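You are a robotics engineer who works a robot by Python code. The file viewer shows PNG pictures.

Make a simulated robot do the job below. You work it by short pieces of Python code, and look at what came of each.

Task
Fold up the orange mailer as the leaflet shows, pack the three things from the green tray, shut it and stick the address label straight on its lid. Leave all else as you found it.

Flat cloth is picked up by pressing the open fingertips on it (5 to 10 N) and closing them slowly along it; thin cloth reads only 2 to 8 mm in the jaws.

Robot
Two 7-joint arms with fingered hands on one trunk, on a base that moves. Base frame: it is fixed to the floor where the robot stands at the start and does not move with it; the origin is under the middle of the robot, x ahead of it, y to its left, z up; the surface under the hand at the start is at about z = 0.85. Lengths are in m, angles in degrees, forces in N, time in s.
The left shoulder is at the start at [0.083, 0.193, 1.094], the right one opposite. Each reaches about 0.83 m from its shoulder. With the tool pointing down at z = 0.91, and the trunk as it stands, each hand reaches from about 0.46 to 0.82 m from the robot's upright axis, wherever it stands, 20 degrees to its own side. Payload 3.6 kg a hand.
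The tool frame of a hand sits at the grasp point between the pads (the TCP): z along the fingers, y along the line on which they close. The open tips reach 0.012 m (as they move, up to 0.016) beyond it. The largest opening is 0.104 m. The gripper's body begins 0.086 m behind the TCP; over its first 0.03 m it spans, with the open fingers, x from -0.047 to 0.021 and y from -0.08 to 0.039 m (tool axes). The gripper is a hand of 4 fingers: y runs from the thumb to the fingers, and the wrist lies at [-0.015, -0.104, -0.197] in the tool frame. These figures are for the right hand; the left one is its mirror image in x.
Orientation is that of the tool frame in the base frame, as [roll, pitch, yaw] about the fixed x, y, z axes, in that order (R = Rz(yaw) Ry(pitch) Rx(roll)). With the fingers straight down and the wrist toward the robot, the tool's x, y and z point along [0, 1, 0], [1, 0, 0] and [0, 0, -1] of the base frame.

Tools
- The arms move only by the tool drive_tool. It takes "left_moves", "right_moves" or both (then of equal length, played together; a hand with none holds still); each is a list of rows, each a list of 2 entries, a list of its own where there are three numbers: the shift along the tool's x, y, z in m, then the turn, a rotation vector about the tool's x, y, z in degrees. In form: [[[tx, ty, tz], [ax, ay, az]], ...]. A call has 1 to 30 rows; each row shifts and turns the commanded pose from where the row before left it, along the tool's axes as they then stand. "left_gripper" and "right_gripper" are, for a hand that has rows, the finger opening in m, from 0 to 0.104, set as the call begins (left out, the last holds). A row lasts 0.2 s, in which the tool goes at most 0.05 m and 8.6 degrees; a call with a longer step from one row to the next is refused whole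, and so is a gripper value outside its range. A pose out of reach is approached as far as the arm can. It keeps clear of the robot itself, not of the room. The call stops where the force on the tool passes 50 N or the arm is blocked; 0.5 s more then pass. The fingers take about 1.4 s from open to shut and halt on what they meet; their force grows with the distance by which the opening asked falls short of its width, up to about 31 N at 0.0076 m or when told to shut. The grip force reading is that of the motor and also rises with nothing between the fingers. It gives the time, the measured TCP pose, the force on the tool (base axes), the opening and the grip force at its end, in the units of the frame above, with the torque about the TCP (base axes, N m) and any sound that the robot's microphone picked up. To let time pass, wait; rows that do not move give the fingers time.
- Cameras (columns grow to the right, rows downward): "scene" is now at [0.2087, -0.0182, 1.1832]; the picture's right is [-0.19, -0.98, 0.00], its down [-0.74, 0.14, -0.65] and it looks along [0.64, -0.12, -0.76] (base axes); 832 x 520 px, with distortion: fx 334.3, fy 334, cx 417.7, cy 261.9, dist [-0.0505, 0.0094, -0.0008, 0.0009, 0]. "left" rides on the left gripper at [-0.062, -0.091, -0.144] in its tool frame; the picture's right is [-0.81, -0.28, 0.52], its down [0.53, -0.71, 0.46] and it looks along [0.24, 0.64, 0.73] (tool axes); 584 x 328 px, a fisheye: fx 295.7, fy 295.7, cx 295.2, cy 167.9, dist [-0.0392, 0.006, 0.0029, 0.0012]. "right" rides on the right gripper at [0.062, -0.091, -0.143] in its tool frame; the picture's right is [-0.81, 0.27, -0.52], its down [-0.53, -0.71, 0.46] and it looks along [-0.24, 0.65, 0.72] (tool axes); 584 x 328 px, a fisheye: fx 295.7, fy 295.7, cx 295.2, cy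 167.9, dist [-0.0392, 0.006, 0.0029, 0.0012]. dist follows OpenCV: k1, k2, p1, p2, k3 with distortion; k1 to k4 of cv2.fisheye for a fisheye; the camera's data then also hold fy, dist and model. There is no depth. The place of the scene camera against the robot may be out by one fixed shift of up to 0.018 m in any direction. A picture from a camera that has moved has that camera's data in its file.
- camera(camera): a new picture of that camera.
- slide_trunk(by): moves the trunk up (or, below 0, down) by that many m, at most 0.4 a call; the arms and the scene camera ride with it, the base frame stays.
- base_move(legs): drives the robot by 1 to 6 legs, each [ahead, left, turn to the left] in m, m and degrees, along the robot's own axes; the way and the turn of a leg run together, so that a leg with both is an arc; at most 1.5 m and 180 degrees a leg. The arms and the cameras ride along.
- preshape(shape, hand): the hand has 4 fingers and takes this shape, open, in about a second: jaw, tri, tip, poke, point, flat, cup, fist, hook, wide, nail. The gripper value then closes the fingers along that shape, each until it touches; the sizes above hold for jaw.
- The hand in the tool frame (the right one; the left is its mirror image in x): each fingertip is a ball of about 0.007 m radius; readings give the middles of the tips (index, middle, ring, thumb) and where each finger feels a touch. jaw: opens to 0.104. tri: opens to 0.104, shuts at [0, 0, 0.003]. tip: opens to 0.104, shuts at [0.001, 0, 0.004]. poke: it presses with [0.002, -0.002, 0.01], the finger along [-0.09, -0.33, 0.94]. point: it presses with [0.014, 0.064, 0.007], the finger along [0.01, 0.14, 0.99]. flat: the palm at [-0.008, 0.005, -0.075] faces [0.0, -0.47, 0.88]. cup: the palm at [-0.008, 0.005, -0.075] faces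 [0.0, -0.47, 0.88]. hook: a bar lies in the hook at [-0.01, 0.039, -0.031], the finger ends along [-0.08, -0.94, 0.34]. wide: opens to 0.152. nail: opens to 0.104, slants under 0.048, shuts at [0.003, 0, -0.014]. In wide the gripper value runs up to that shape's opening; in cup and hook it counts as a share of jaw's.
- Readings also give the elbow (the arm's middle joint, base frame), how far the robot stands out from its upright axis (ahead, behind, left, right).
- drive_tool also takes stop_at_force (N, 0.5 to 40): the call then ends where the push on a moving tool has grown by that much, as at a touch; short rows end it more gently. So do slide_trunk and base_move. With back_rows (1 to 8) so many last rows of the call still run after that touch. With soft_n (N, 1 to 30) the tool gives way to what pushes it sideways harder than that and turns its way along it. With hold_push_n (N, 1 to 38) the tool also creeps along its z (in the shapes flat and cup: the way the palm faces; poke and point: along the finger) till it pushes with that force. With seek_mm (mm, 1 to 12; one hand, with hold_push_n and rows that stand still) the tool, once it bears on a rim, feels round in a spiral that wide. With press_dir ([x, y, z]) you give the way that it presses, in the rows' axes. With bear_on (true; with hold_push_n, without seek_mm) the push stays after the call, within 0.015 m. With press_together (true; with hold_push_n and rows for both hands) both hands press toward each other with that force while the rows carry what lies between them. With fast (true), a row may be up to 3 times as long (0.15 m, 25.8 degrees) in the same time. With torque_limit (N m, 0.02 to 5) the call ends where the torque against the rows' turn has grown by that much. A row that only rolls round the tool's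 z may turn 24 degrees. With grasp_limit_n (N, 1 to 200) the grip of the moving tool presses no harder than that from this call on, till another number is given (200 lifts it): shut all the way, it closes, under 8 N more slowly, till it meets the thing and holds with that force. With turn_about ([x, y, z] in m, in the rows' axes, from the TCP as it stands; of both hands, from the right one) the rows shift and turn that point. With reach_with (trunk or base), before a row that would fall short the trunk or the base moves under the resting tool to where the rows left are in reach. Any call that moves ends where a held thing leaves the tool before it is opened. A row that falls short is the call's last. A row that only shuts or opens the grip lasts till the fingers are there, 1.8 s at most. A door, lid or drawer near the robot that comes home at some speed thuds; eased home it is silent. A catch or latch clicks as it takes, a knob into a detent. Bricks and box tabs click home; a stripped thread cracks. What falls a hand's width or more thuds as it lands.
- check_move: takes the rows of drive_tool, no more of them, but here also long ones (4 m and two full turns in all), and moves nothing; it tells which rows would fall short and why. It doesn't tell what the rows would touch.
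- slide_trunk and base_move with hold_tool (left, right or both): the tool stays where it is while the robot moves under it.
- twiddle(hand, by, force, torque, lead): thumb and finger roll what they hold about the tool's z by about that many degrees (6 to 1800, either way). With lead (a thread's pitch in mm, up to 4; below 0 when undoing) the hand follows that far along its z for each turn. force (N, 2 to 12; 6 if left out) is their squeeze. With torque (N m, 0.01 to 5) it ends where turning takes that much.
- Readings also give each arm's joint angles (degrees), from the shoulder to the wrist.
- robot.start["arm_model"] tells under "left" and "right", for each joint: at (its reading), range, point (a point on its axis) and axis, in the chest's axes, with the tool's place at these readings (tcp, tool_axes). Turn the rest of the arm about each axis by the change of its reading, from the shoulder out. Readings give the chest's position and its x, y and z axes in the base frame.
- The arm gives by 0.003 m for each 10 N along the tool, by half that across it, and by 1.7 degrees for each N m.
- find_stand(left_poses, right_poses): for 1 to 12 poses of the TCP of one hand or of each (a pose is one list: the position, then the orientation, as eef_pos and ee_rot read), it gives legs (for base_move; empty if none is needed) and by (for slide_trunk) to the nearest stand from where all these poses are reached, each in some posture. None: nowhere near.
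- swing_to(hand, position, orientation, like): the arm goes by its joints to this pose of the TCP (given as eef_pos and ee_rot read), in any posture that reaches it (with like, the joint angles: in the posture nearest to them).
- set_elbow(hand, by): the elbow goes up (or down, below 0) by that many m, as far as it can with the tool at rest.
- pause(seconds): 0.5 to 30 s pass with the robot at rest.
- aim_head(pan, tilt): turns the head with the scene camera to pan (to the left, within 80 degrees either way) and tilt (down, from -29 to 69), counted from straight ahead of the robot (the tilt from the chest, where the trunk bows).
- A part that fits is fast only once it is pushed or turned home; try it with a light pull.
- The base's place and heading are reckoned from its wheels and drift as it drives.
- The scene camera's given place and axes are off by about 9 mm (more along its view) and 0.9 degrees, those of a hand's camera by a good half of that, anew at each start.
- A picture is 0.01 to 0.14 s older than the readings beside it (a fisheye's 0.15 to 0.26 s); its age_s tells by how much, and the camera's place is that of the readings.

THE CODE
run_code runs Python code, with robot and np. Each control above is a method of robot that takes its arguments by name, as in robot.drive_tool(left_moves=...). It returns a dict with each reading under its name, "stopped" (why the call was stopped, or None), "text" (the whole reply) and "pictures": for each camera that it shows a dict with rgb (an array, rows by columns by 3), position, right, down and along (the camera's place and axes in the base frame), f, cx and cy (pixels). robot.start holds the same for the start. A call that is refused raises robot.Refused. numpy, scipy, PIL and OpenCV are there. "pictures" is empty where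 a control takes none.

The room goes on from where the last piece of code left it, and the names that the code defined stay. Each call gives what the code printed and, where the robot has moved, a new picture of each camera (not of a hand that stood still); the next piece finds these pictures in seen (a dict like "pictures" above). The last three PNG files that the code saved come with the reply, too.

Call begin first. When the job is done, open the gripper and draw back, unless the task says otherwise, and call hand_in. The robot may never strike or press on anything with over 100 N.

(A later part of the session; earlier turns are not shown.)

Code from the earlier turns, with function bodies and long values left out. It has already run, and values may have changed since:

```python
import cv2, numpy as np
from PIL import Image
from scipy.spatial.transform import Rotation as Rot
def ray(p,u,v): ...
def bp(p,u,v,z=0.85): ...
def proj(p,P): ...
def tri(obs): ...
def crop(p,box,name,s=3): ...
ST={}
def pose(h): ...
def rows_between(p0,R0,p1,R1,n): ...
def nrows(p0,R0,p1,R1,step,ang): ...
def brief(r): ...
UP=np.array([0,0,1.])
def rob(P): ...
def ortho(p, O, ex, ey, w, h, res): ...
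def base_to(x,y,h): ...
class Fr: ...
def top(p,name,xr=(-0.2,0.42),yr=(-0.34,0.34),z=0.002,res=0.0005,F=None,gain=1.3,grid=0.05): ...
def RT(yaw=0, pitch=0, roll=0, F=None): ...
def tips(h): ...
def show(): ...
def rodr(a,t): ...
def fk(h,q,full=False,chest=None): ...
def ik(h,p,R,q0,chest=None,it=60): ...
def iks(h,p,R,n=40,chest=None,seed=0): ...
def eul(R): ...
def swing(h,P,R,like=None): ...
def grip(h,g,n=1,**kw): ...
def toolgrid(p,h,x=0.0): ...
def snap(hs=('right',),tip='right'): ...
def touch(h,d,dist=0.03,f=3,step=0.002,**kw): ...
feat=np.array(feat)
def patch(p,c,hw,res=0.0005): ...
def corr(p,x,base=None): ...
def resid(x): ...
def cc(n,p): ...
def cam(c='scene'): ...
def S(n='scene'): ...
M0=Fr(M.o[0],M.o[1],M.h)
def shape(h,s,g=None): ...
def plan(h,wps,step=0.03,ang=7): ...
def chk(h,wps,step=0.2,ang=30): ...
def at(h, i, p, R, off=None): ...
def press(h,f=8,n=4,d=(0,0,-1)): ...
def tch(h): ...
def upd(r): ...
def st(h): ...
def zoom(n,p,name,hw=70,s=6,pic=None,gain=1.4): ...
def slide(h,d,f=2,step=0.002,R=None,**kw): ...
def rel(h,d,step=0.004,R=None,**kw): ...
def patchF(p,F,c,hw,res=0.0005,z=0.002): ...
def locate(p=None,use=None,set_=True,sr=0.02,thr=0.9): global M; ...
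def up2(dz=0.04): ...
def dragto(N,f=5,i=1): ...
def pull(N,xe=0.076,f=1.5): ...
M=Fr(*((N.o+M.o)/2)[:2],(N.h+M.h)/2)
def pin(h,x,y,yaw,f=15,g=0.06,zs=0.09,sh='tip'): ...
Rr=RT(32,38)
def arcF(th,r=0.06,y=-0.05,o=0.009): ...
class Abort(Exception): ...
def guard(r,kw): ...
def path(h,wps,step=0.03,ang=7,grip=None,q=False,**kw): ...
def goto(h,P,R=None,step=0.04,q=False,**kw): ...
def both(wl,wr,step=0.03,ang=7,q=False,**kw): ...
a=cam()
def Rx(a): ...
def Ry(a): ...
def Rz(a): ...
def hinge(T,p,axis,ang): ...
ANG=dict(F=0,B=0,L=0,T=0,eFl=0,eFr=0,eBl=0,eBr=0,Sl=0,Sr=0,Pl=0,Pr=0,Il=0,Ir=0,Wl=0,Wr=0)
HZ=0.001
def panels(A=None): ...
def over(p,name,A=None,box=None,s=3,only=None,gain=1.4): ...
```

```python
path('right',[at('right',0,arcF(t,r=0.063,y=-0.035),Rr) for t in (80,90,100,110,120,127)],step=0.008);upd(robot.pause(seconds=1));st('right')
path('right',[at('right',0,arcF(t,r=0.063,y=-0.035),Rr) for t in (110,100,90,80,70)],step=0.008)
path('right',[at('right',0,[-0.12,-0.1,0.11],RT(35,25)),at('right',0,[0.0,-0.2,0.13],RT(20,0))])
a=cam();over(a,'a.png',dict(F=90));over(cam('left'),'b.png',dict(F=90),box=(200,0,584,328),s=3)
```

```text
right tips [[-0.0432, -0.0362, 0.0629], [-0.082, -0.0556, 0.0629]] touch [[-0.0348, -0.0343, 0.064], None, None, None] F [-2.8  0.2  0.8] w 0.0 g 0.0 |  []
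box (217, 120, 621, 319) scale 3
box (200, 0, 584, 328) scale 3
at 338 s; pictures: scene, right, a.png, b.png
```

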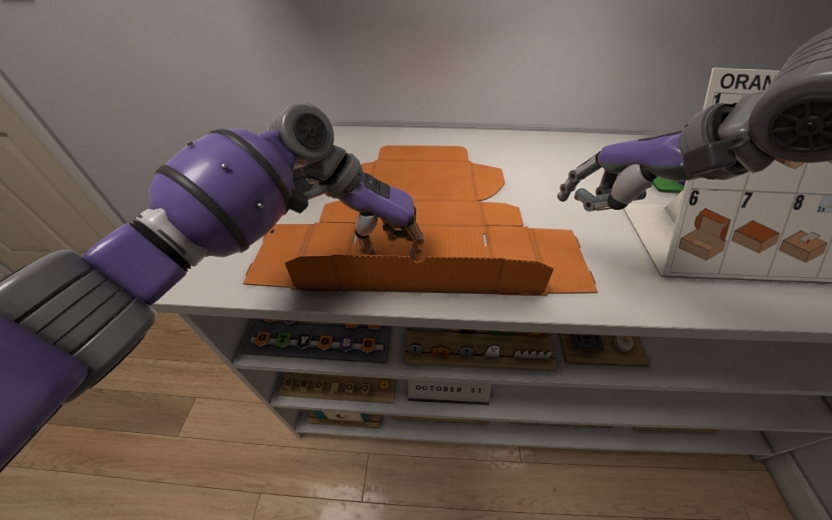

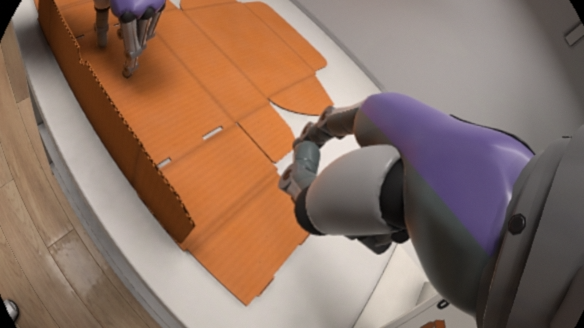

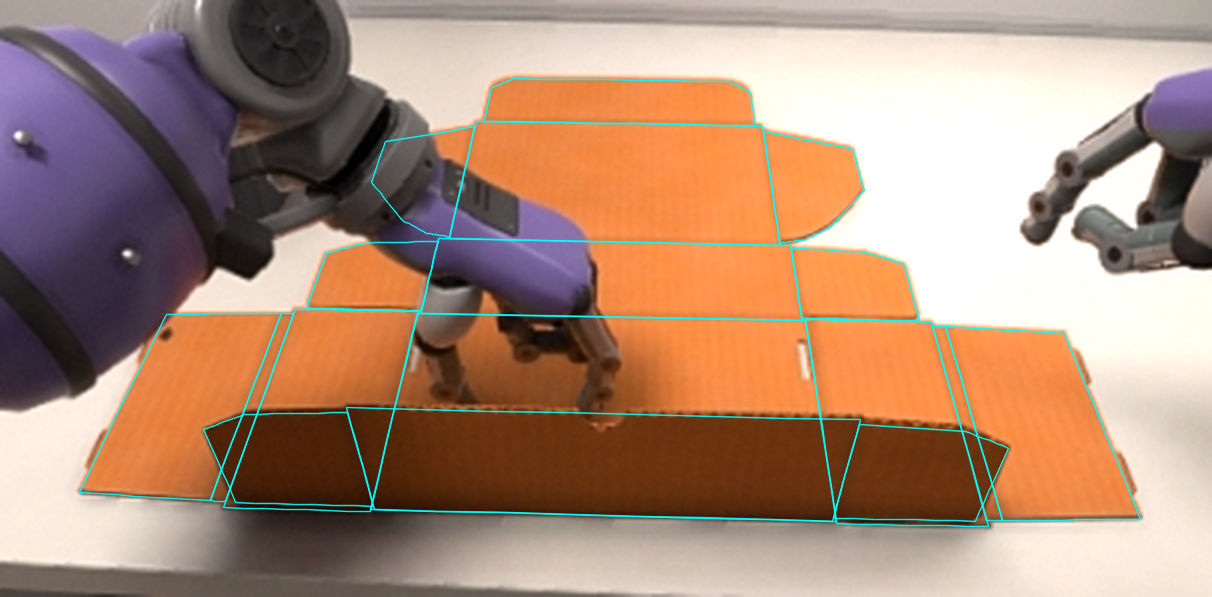

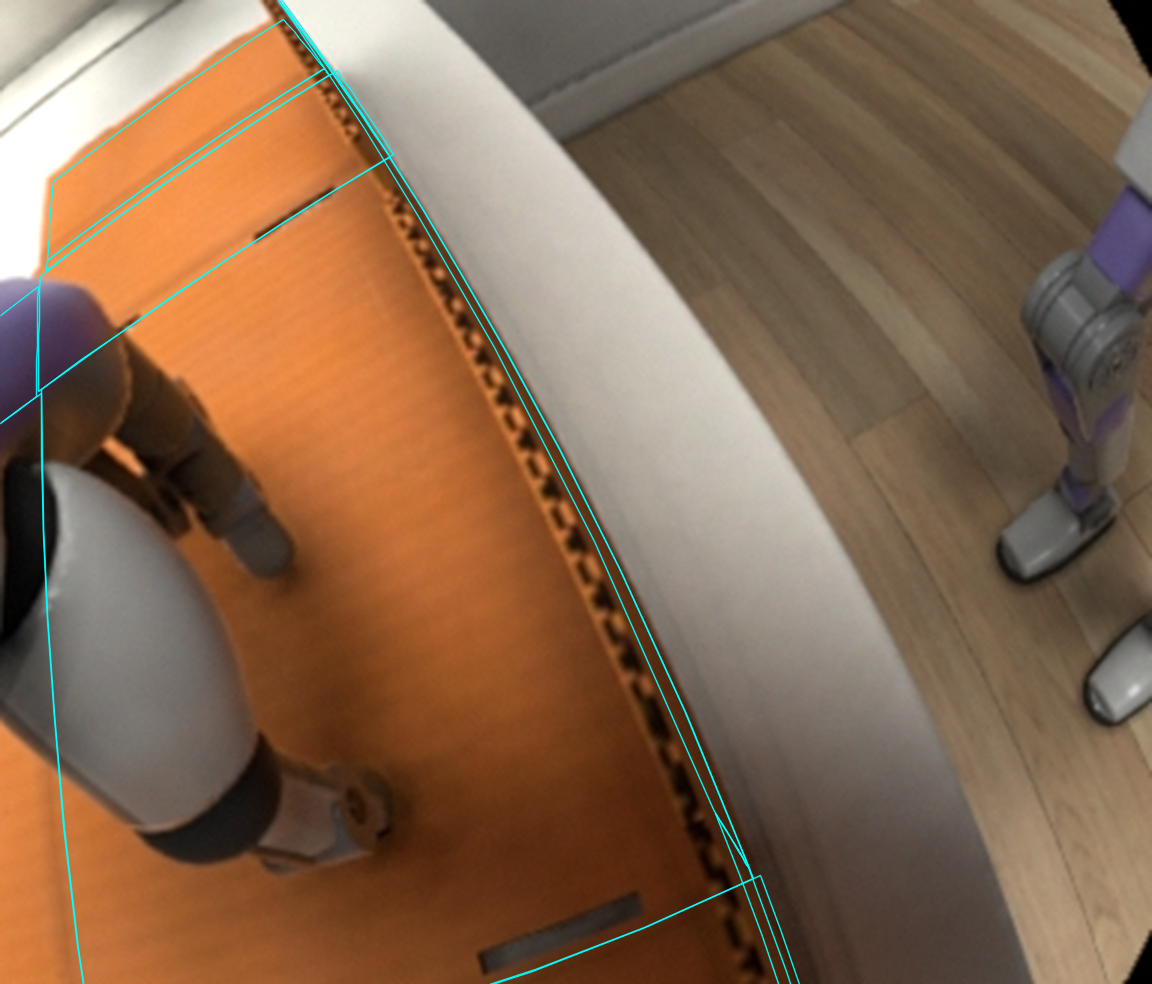

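```python
ANG['F']=91
rel('left',[0,0,0.02],0.01);goto('left',M.w([0.0,0.06,0.13]))
both([(M.w([-0.08,0.18,0.15]),RT(-60))],[(M.w([-0.1,-0.2,0.15]),RT(30))])
r=upd(robot.base_move(legs=[[0.15,0,0]]));print(r['robot x, y, heading'],r['stopped'])
robot.aim_head(pan=0,tilt=55)
FL=[j for j,c in enumerate(feat) if c[0]>0]
locate(use=FL)
shape('right','nail',0.046)
for yaw in (0,20):
    chk('right',[at('right',0,[0.1,-0.15,0.1],RT(yaw,-10)),at('right',0,[0.295,-0.15,0.01],RT(yaw,-10))])
print(ST['chest position'],M.l(ST['chest position']))
```

```text
[0.1278, -0.4271, 17.4] None
box in M0 [-0.0422  0.0048] -1.13 n 14 res 0.001 0.0
every row is in reach
right fingertips at the last pose, as now bent (base frame): [[0.875, -0.363, 0.86], [0.851, -0.381, 0.899], [0.854, -0.396, 0.907], [0.817, -0.379, 0.871]]
every row is in reach
right fingertips at the last pose, as now bent (base frame): [[0.875, -0.363, 0.86], [0.858, -0.387, 0.899], [0.866, -0.401, 0.907], [0.826, -0.398, 0.871]]
[0.1788, -0.4107, 1.1797] [-0.3884 -0.0117  0.3297]
at 348 s; pictures: scene, right, left
```

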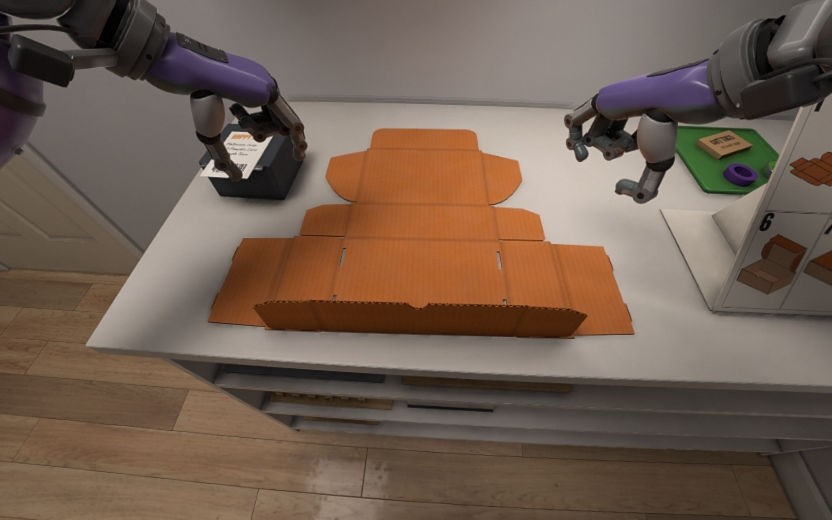

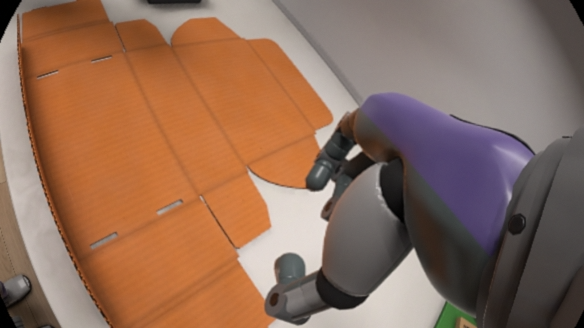

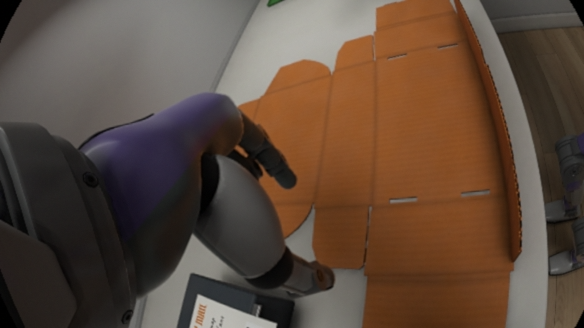

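```python
pin('left',0.005,0.03,-85,f=22,zs=0.12,g=0.056)
Rr=RT(-15,-8)
nv=np.array([0.947,-0.32,0]); E=np.array([0.2865,-0.13,0])
path('right',[at('right',0,[0.1,-0.17,0.13],Rr),at('right',0,E+nv*0.014+[0,0,0.05],Rr),at('right',0,E+nv*0.014+[0,0,0.016],Rr)])
touch('right',[0,0,-1],0.014,2.5,0.001);st('right')
for i in range(4):
    slide('right',-nv*0.004,2.0,0.001);st('right')
    if M.R.inv().apply(ST['right_wrist_force'])@nv>5: break
zoom('right',E,'a.png',80,6)
```

```text
left tips [[0.009, -0.0051, 0.0124], [0.0012, 0.0658, 0.0128]] touch [[0.0056, -0.0091, 0.0038], None, None, [-0.0034, 0.0699, 0.0037]] F [-0.8  1.1 16.2] w 0.0565 g 0.0 |  []
right tips [[0.299, -0.1355, 0.008], [0.2408, -0.1193, 0.0155]] touch [[0.296, -0.13, 0.0003], None, None, None] F [-1.3  0.7  1.9] w 0.044 g 0.1 | stopped in row 13 (right hand): the force on the tool change []
right tips [[0.2978, -0.1349, 0.0078], [0.2382, -0.1182, 0.0159]] touch [[0.2948, -0.1306, 0.0004], None, None, None] F [1.1 0.6 0.9] w 0.0457 g 0.0 |  []
right tips [[0.2914, -0.1333, 0.0082], [0.2331, -0.1164, 0.016]] touch [[0.288, -0.1275, 0.0011], None, None, None] F [0.7 0.1 0.5] w 0.0439 g 0.0 |  []
right tips [[0.29, -0.1315, 0.0068], [0.2307, -0.1152, 0.0147]] touch [[0.2883, -0.1283, 0.0002], None, None, None] F [2.8 0.1 2.6] w 0.0457 g 0.1 |  []
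right tips [[0.2897, -0.1323, 0.0082], [0.2282, -0.1149, 0.0169]] touch [[0.2858, -0.1315, 0.0038], None, None, None] F [ 6.4 -0.4  2.4] w 0.0475 g 0.1 |  []
at 366 s; pictures: scene, right, left, a.png
```

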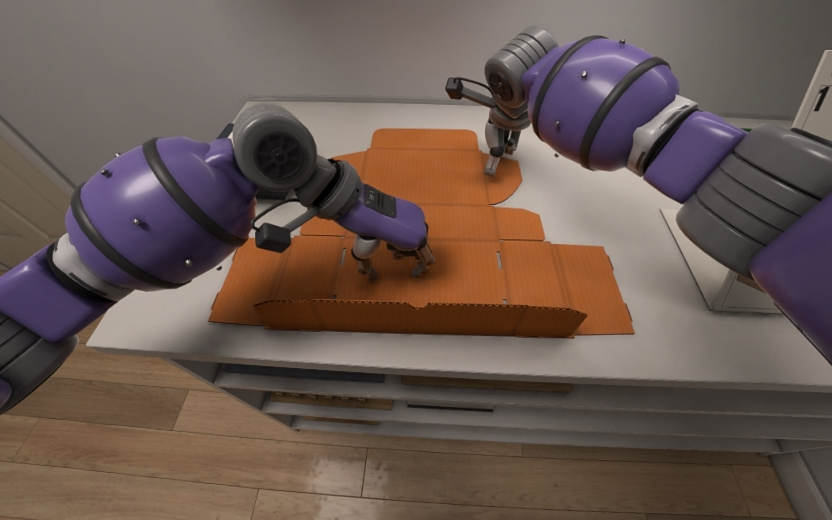

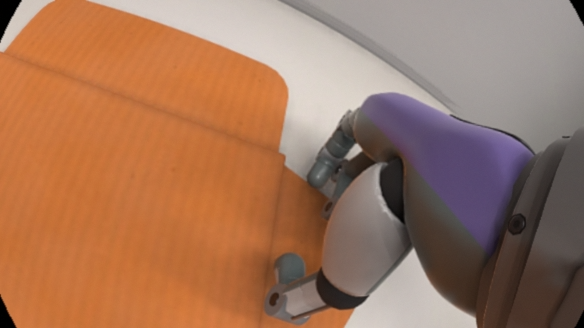

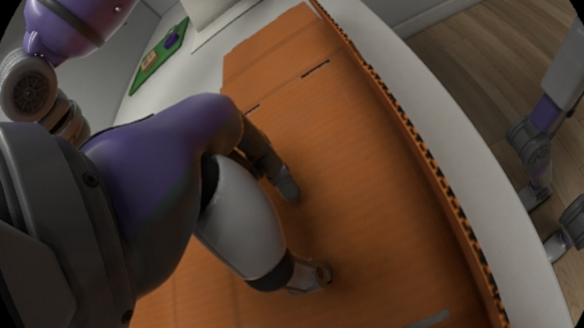

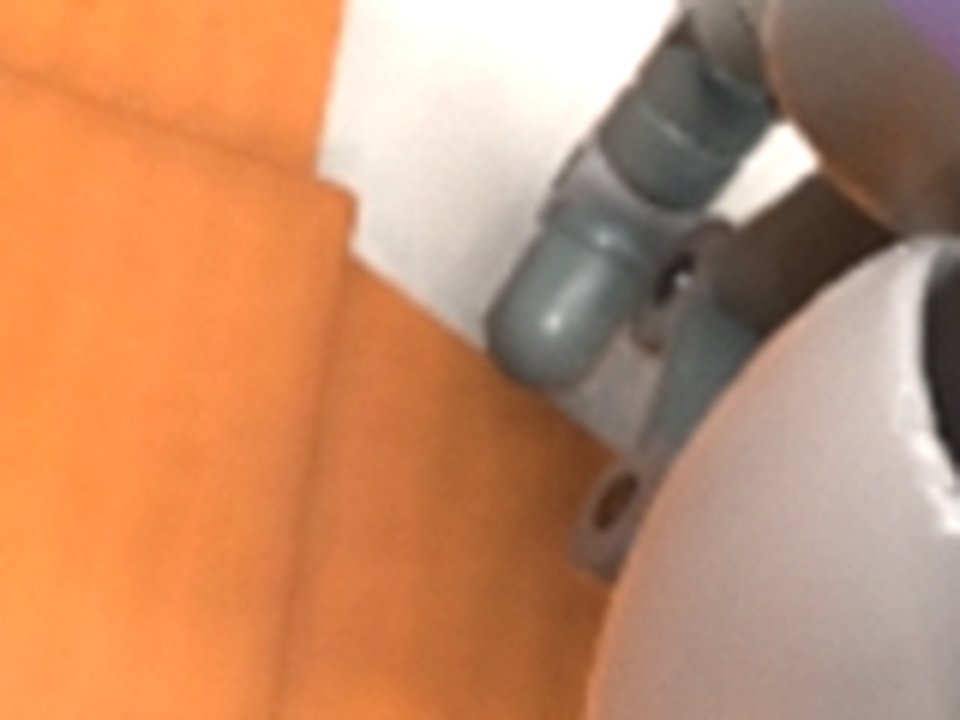

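```python
for i in range(3):
    rel('right',[-0.0005,0,0.004],0.001);st('right')
zoom('right',E,'a.png',80,6)
```

```text
right tips [[0.2891, -0.1345, 0.0103], [0.2282, -0.1174, 0.0192]] touch [[0.2837, -0.1367, 0.0046], None, None, None] F [10.5 -4.  -0.1] w 0.0474 g 0.0 |  []
right tips [[0.2889, -0.1336, 0.0163], [0.2292, -0.1163, 0.0242]] touch [[0.2838, -0.134, 0.0102], None, None, None] F [10.5 -4.3  0.5] w 0.045 g 0.0 |  []
right tips [[0.2878, -0.1349, 0.0202], [0.2287, -0.1181, 0.0279]] touch [[0.2844, -0.1352, 0.0133], None, None, None] F [12.  -5.2 -0.2] w 0.0444 g 0.0 |  []
at 370 s; pictures: scene, right, a.png
```

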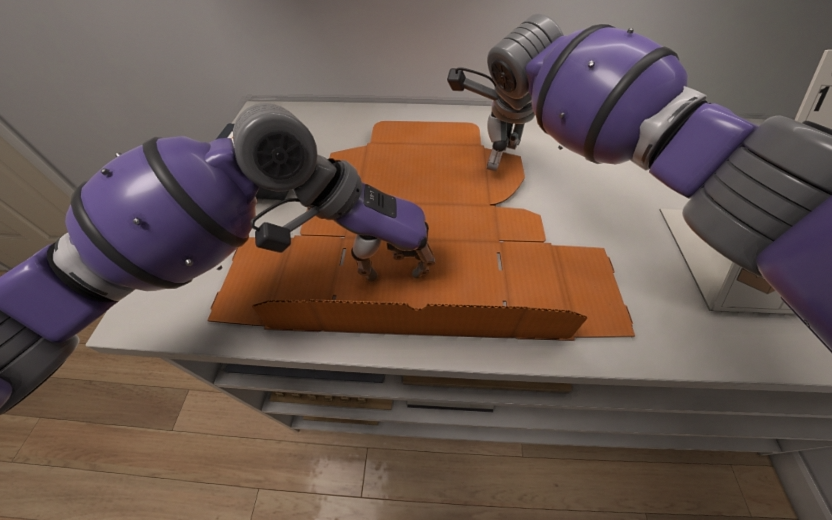

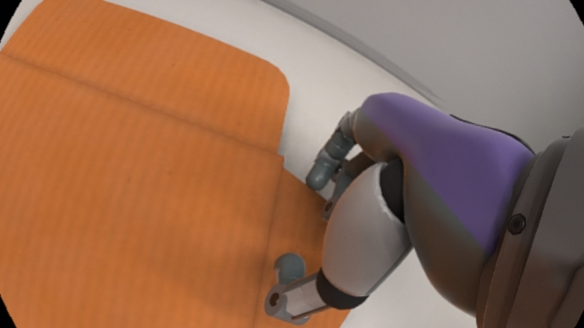

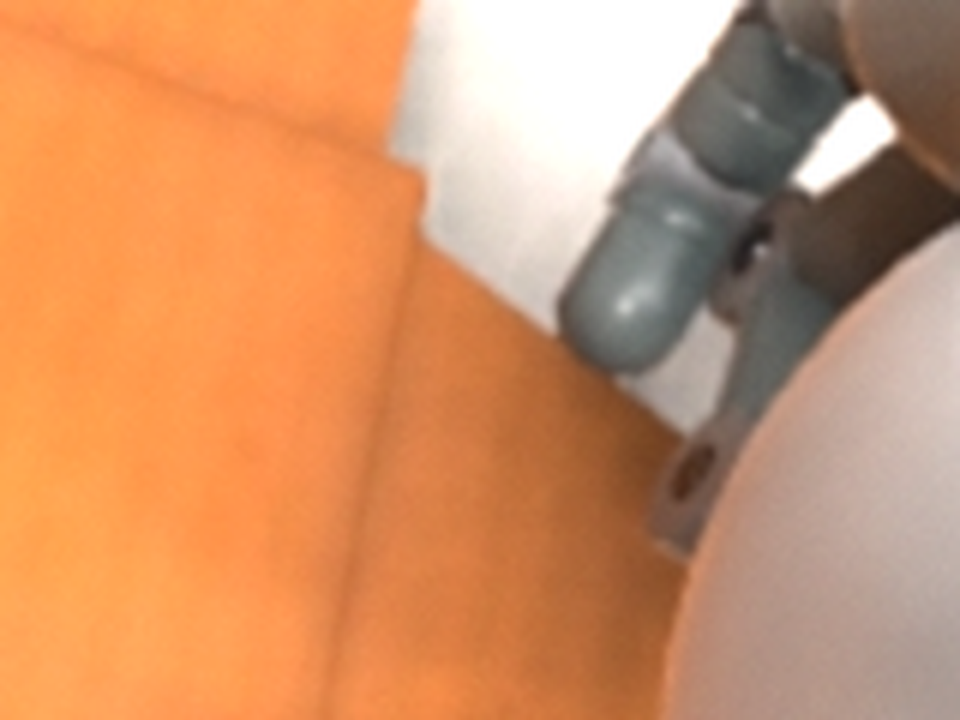

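```python
def edgeB(tb,ph,L=0.1325):
    a,b=np.radians(tb),np.radians(tb+ph); return np.array([0.0765+0.0755*np.cos(a)+L*np.cos(b),-0.135,0.001+0.0755*np.sin(a)+L*np.sin(b)])
off=np.array(ST['right_fingertips'][0])+np.array([0,0.0,0])
p,R=pose('right'); eoff=R.inv().apply(M.w(edgeB(0,5.4))-p); print(eoff,ST['right_touch'])
for tb,ph in [(0,10),(1,16),(4,21),(9,24),(15,25),(22,26),(30,27)]:
    Rr=RT(-15,-8+0.8*max(0,tb+ph-30))
    path('right',[at('right',0,edgeB(tb,ph),Rr,off=eoff)],step=0.004);print(tb,ph,end=' ');st('right')
    if tch('right')[0] is None: break
st('left')
over(cam(),'a.png',dict(B=tb,L=ph))
```

```text
[-0.0001  0.0272 -0.0071] [[-0.0002, 0.0278, -0.007], None, None, None]
0 10 right tips [[0.2859, -0.1349, 0.0312], [0.2268, -0.1181, 0.0389]] touch [[0.2822, -0.1327, 0.0249], None, None, None] F [10.7 -5.6  0.4] w 0.0443 g 0.0 |  []
1 16 right tips [[0.2833, -0.1351, 0.0488], [0.224, -0.1189, 0.0562]] touch [[0.2807, -0.1299, 0.0412], None, None, None] F [11.1 -6.8  1.2] w 0.0445 g 0.1 |  []
4 21 right tips [[0.2769, -0.1346, 0.0687], [0.2177, -0.1182, 0.0766]] touch [[0.274, -0.1305, 0.0606], None, None, None] F [11.5 -6.2  2.4] w 0.0445 g 0.0 |  []
9 24 right tips [[0.2637, -0.1354, 0.0925], [0.205, -0.1186, 0.0973]] touch [[0.2608, -0.1304, 0.0854], None, None, None] F [ 9.6 -6.3  3.5] w 0.0438 g 0.0 |  []
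15 25 right tips [[0.2488, -0.1296, 0.1111], [0.19, -0.1139, 0.1109]] touch [None, None, None, None] F [ 0.3 -0.4 -0.6] w 0.0444 g 0.1 |  []
left tips [[0.0063, 0.0015, 0.0111], [0.0021, 0.0644, 0.0117]] touch [[0.0041, 0.0009, 0.0029], None, None, [-0.0033, 0.0685, 0.0023]] F [-3.8  4.4 21.9] w 0.0482 g 0.3 |  []
box (183, 34, 657, 361) scale 2
at 377 s; pictures: scene, right, a.png
```

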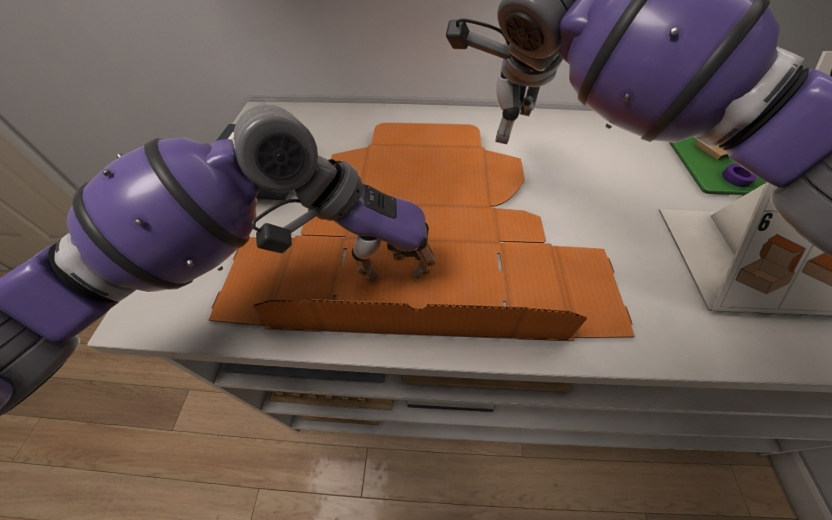

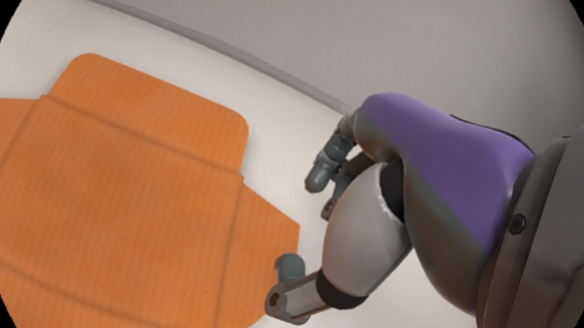

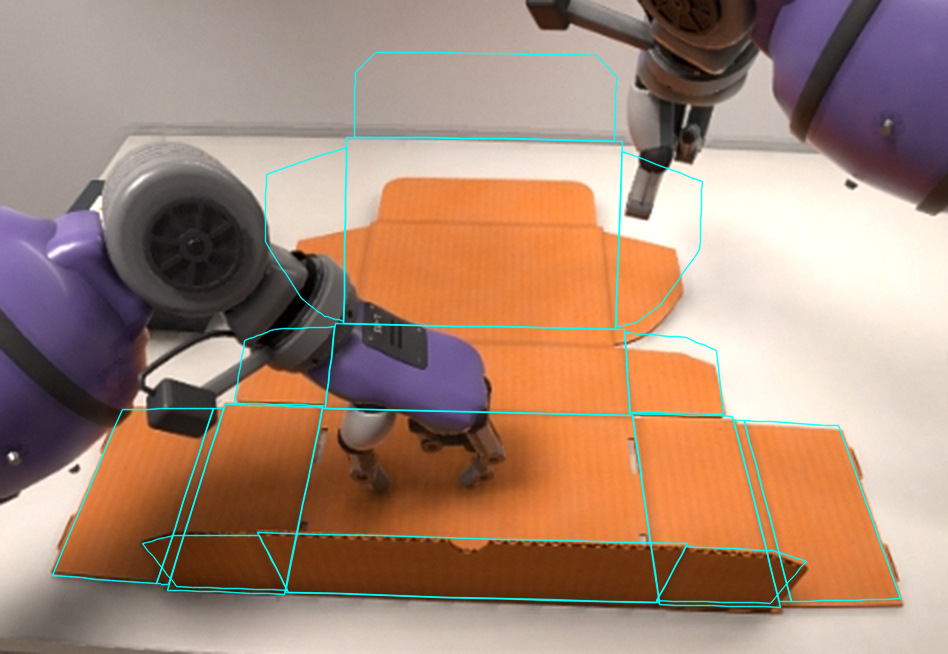

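```python
a=cam();b=cam('right')
locate(a,use=[1,4,6,12,15,17,2,13])
over(a,'a.png',dict(B=0,L=0),box=(310,100,560,250),s=5)
over(b,'b.png',dict(B=0,L=0),box=(0,30,340,328),s=3)
for o in [((485,147.5),(243,177)),((521.5,158),(299,225))]:
    P,e=tri([(a,*o[0]),(b,*o[1])]);print(M.l(P),e)
```

```text
box in M0 [-0.044   0.0047] -1.72 n 5 res 0.0201 0.0003
box (310, 100, 560, 250) scale 5
box (0, 30, 340, 328) scale 3
[ 0.3017 -0.1128  0.0098] [np.float64(0.000836866969016783), np.float64(0.0008368669690168888)]
[ 0.2706 -0.1776  0.0114] [np.float64(0.0005794458635239769), np.float64(0.0005794458635240085)]
at 377 s; pictures: a.png, b.png
```

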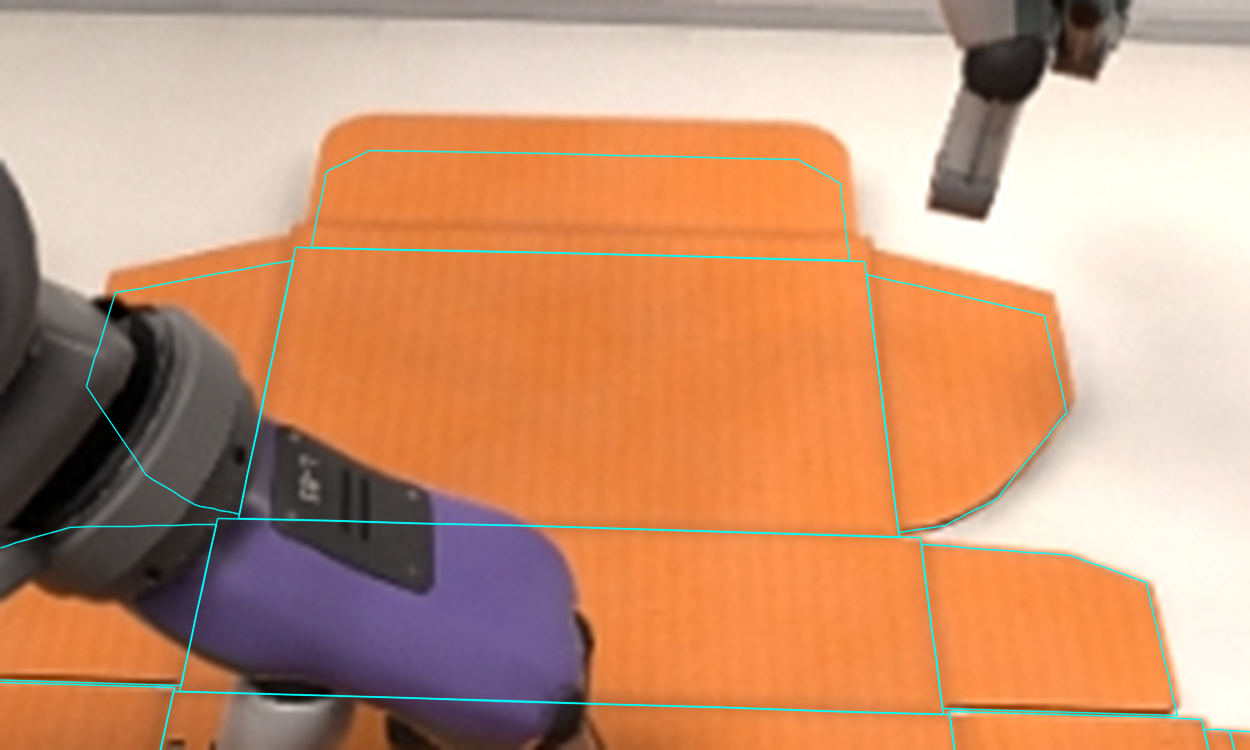

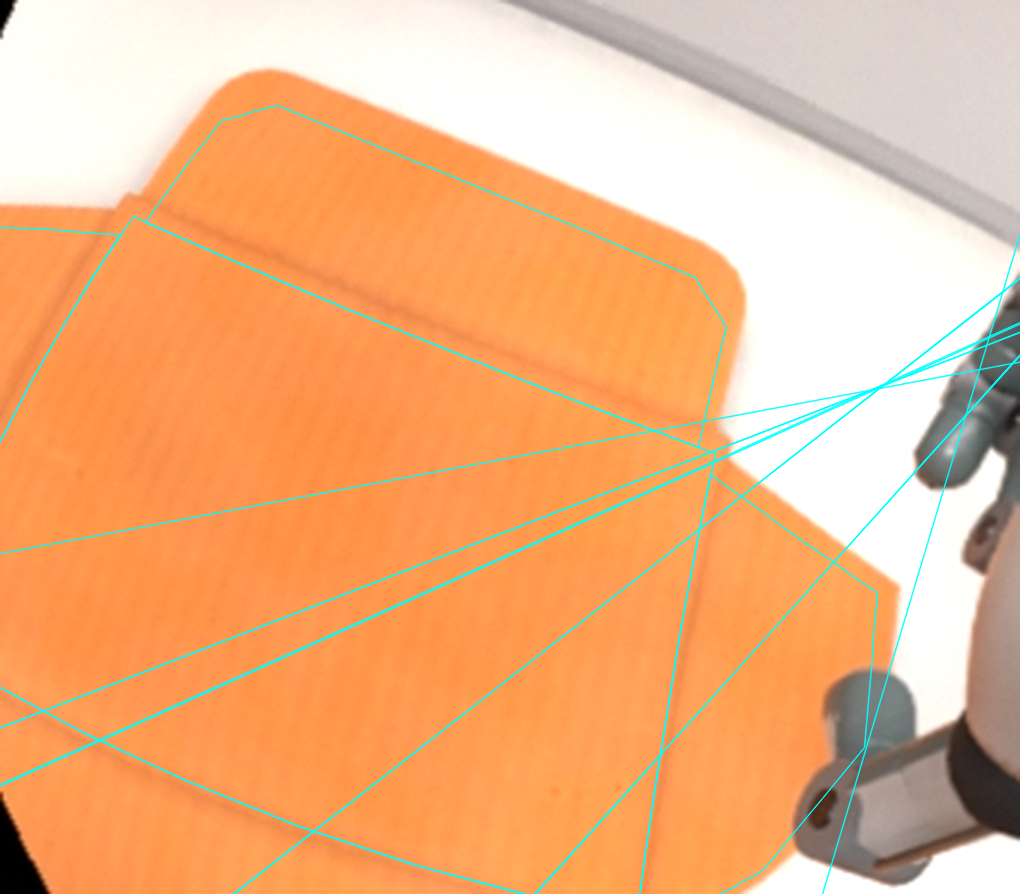

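```python
shape('right','hook');upd(robot.pause(seconds=0.8));print(ST['right_fingertips'],ST['right_gripper_width'])
for pit in (5,12):
  for y in (-0.05,-0.08):
    Rr=RT(0,pit)
    chk('right',[at('right',1,[0.385,y,0.06],Rr),at('right',1,[0.385,y,0.009],Rr)])
print(M.l(ST['chest position']),ST['trunk travel left (down, up)'])
b=cam('left');Image.fromarray(b['rgb']).save('a.png')
```

```text
[[0.0082, 0.0337, -0.0163], [-0.011, 0.0378, -0.0093], [-0.0279, 0.0309, -0.0149], [0.049, 0.048, -0.0422]] 0.0402
right hand would fall short: row 1, 2 (row 1: the arm is stretched; short by 0.014 m and 1.0 degrees; the last pose is in reach with the trunk moved by -0.1 m; with reach_with the robot looks for a place from which the rows are in reach)
right fingertips at the last pose, as now bent (base frame): [[0.926, -0.229, 0.866], [0.934, -0.247, 0.86], [0.932, -0.265, 0.865], [0.927, -0.187, 0.893]]
right hand would fall short: row 1, 2 (row 1: the arm is stretched; short by 0.005 m and 0.0 degrees; the last pose is in reach with the trunk moved by -0.05 m; with reach_with the robot looks for a place from which the rows are in reach)
right fingertips at the last pose, as now bent (base frame): [[0.934, -0.259, 0.866], [0.942, -0.276, 0.86], [0.94, -0.294, 0.864], [0.934, -0.216, 0.893]]
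right hand would fall short: row 2 (row 2: the arm is stretched; short by 0.023 m and 0.0 degrees; the last pose is in reach with the trunk moved by -0.05 m; with reach_with the robot looks for a place from which the rows are in reach)
right fingertips at the last pose, as now bent (base frame): [[0.925, -0.23, 0.865], [0.934, -0.247, 0.86], [0.932, -0.265, 0.864], [0.923, -0.188, 0.894]]
every row is in reach
right fingertips at the last pose, as now bent (base frame): [[0.933, -0.259, 0.865], [0.942, -0.276, 0.86], [0.939, -0.294, 0.863], [0.93, -0.217, 0.894]]
[-0.3878 -0.0144  0.332 ] [-0.404, 0.132]
at 380 s; pictures: scene, right, a.png
```

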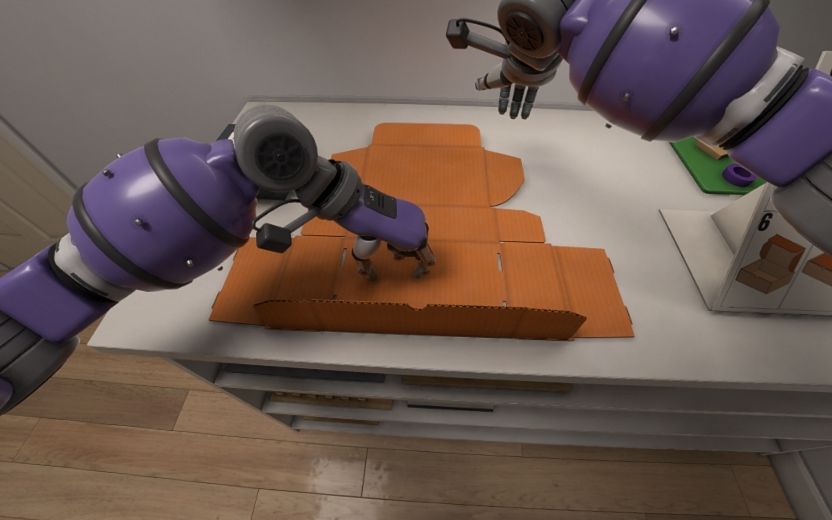

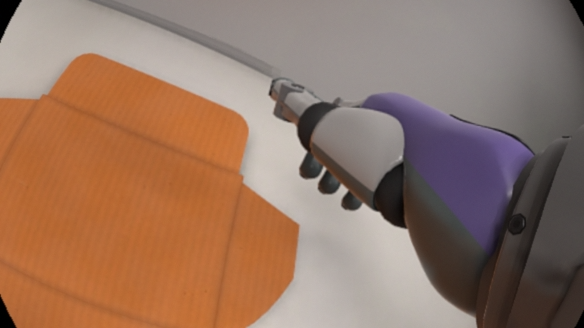

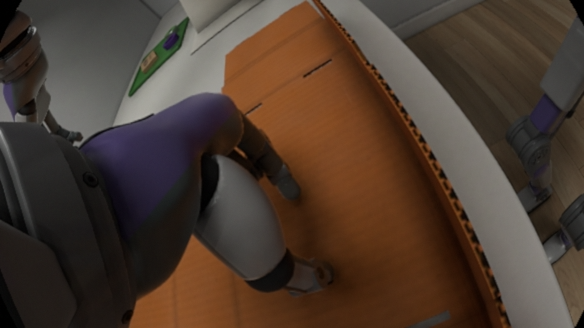

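```python
r=upd(robot.slide_trunk(by=-0.08,hold_tool='both'));print(r['stopped'],M.l(r['chest position']));press('left',20);st('left')
T_=np.array(ST['right_fingertips'])
for yaw,pit,rol in [(10,10,-22),(20,10,-22),(10,14,-22),(0,12,-22)]:
    Rr=RT(yaw,pit,rol); P,R=at('right',0,[0.383,-0.075,0.009],Rr)
    print(yaw,pit,rol,M.l(P+R.apply(T_)).round(3).tolist(),M.l(P+R.apply([-0.015,-0.104,-0.197])).round(3))
    print('  ',robot.check_move(right_moves=plan('right',[(P+UP*0.05,R),(P,R)],0.2,30))['text'].split('\n')[0])
```

```text
None [-0.3737 -0.0131  0.2556]
left tips [[0.0088, 0.0025, 0.011], [0.0027, 0.0646, 0.0117]] touch [[0.0073, -0.0003, 0.0019], None, None, [-0.001, 0.0684, 0.0027]] F [-1.4  3.3 20. ] w 0.0482 g 0.6 |  []
10 10 -22 [[0.383, -0.075, 0.009], [0.39, -0.094, 0.01], [0.384, -0.109, 0.021], [0.387, -0.026, 0.02]] [ 0.211 -0.058  0.159]
   every row is in reach
20 10 -22 [[0.383, -0.075, 0.009], [0.394, -0.093, 0.01], [0.39, -0.109, 0.021], [0.379, -0.026, 0.02]] [ 0.211 -0.088  0.159]
   every row is in reach
10 14 -22 [[0.383, -0.075, 0.009], [0.39, -0.094, 0.011], [0.383, -0.109, 0.02], [0.386, -0.026, 0.021]] [ 0.201 -0.06   0.147]
   every row is in reach
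0 12 -22 [[0.383, -0.075, 0.009], [0.387, -0.095, 0.011], [0.378, -0.109, 0.02], [0.395, -0.027, 0.021]] [ 0.212 -0.029  0.153]
   every row is in reach
at 383 s; pictures: scene
```

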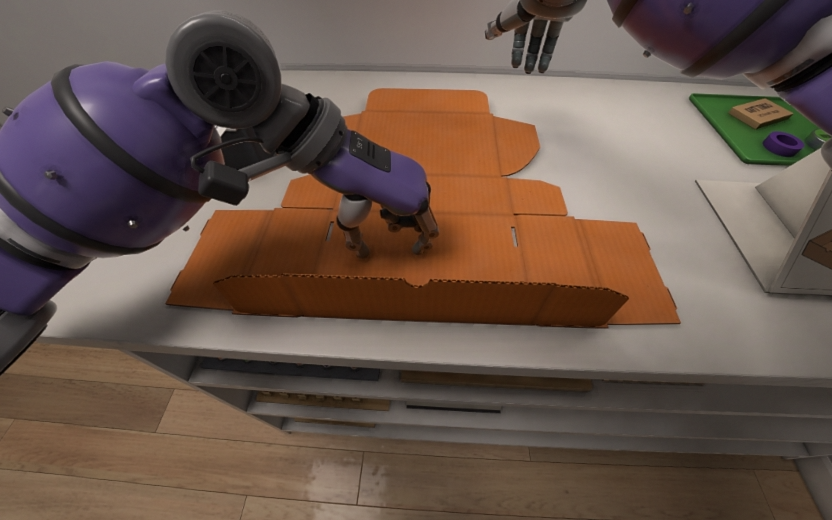

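```python
shape('right','nail',0.046)
path('right',[(M.w([0.05,-0.2,0.15]),RT(40)),(M.w([-0.15,-0.2,0.16]),RT(90)),(M.w([-0.18,-0.2,0.14]),RT(125))]);show()
b=cam('right')
im=np.ascontiguousarray(np.array(Image.fromarray(np.clip(b['rgb']*1.6,0,255).astype(np.uint8)).resize((584*2,328*2),Image.LANCZOS)))
x,y,h=ST['robot x, y, heading'];RB=Fr(x,y,h,0)
for xx in (0.1,0.2,0.3):
    pts=proj(b,RB.w([[xx,-0.1,z] for z in np.arange(0,1.0,0.05)]))*2
    cv2.polylines(im,[pts.astype(np.int32)],False,(0,255,0),1)
Image.fromarray(im).save('a.png');print(rob(M0.w([-0.166,0,0])))
```

```text
left tip M [0.0068 0.0289 0.0139] z [ 0.01 -0.   -1.  ] y [ 0.1  -1.    0.01] q [86.5, 35.6, -50.1, 113.4, 82.1, -80.5, -22.5] elb [-0.15  0.35  0.1 ]
right nail M [-0.1789 -0.2008  0.1404] z [ 0.01  0.01 -1.  ] y [-0.57  0.82  0.  ] q [98.9, 79.1, -41.0, 138.6, 138.6, -89.8, -56.2] elb [-0.25 -0.51  0.23]
[ 0.3179 -0.0044  0.85  ]
at 390 s; pictures: scene, right, a.png
```

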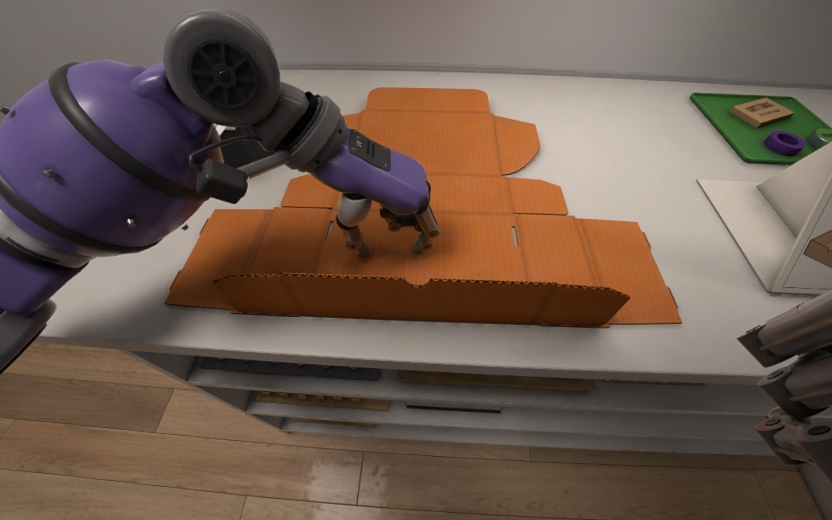

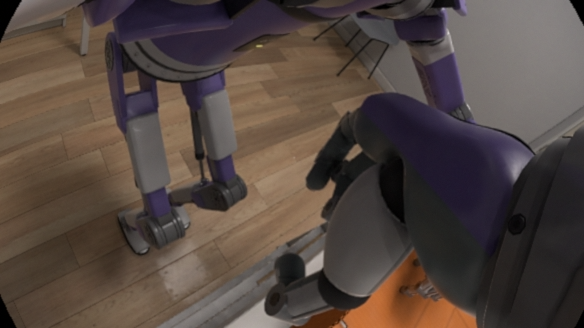

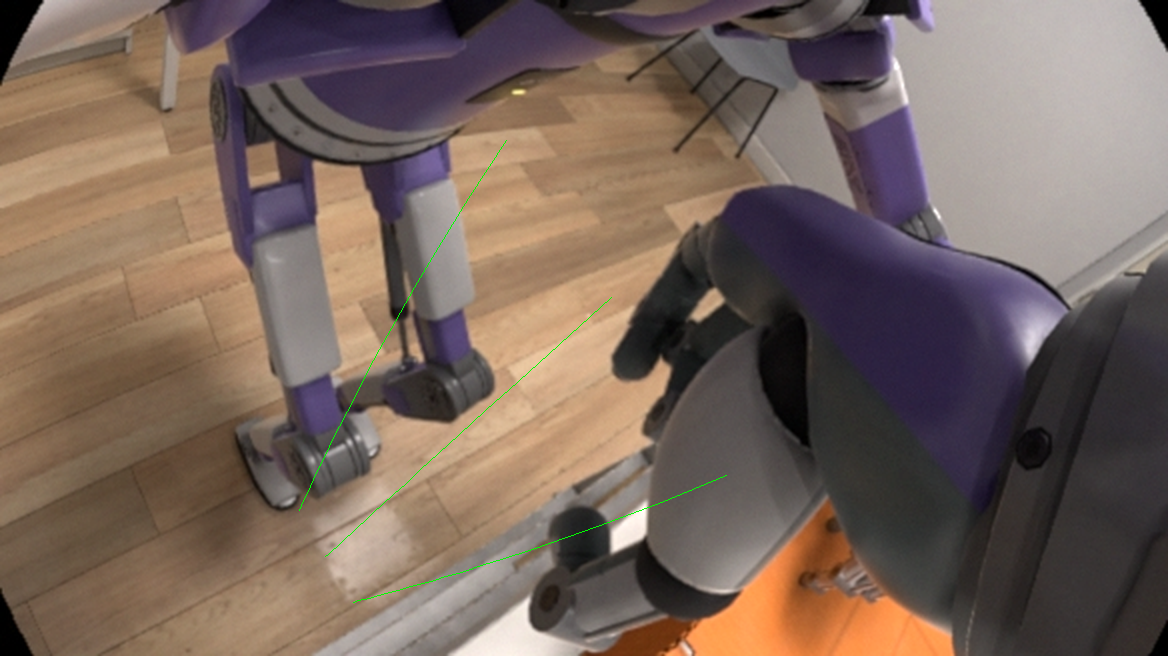

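```python
path('right',[(M.w([-0.15,-0.2,0.16]),RT(90)),(M.w([0.05,-0.17,0.15]),RT(25,-12))])
rel('left',[0,0,0.02],0.01);goto('left',M.w([-0.04,0.06,0.13]))
r=upd(robot.base_move(legs=[[0.085,0,0]]));print(r['robot x, y, heading'],r['stopped'])
robot.aim_head(pan=0,tilt=52)
FL=[1,4,6,8,9,12,15,17,19,20]
locate(use=FL)
pin('left',0.0,0.04,-85,f=18,zs=0.12,g=0.052)
Rr=RT(25,-12)
w=[at('right',0,[0.383,-0.075,0.06],Rr),at('right',0,[0.383,-0.075,0.016],Rr)]
chk('right',w)
```

```text
[0.2112, -0.4006, 17.2] None
box in M0 [-0.0425  0.0049] -1.79 n 10 res 0.0011 0.0003
left tips [[0.0024, 0.0057, 0.0115], [-0.0035, 0.0721, 0.012]] touch [[0.0001, 0.0031, 0.0031], None, None, [-0.0079, 0.0755, 0.0024]] F [-0.2  0.9 15. ] w 0.0525 g 0.0 |  []
every row is in reach
right fingertips at the last pose, as now bent (base frame): [[0.939, -0.27, 0.866], [0.925, -0.295, 0.905], [0.934, -0.308, 0.914], [0.893, -0.308, 0.88]]
at 403 s; pictures: scene, right, left
```

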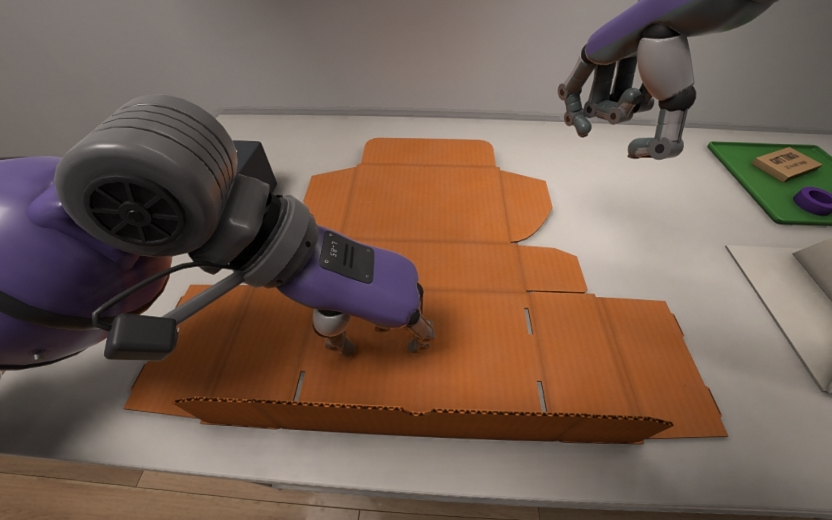

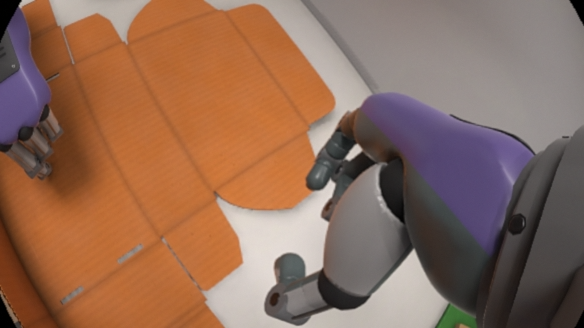

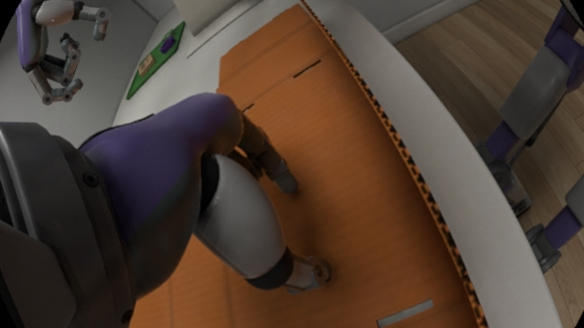

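```python
Rr=RT(38,-13)
path('right',[at('right',0,[0.25,-0.1,0.1],Rr),at('right',0,[0.384,-0.08,0.06],Rr),at('right',0,[0.384,-0.08,0.016],Rr)])
touch('right',[0,0,-1],0.014,2.5,0.001);st('right')
zoom('right',[0.36,-0.08,0.01],'a.png',80,5)
rel('right',[-0.024,0,0.001],0.002,stop_at_force=4);st('right')
zoom('right',[0.36,-0.08,0.01],'b.png',80,5)
```

```text
right tips [[0.3829, -0.0779, 0.0074], [0.3361, -0.1154, 0.0213]] touch [[0.3838, -0.0734, 0.0004], None, None, None] F [-0.4  0.   1.3] w 0.0459 g 0.0 | stopped in row 12 (right hand): the force on the tool change []
right tips [[0.3636, -0.078, 0.0083], [0.3165, -0.1164, 0.0224]] touch [[0.3694, -0.0735, 0.0141], [0.367, -0.0878, 0.0176], None, None] F [ 0.9 -0.4 -0.4] w 0.0473 g 0.1 | stopped in row 13 (right hand): the force on the tool change []
at 412 s; pictures: scene, right, a.png, b.png
```

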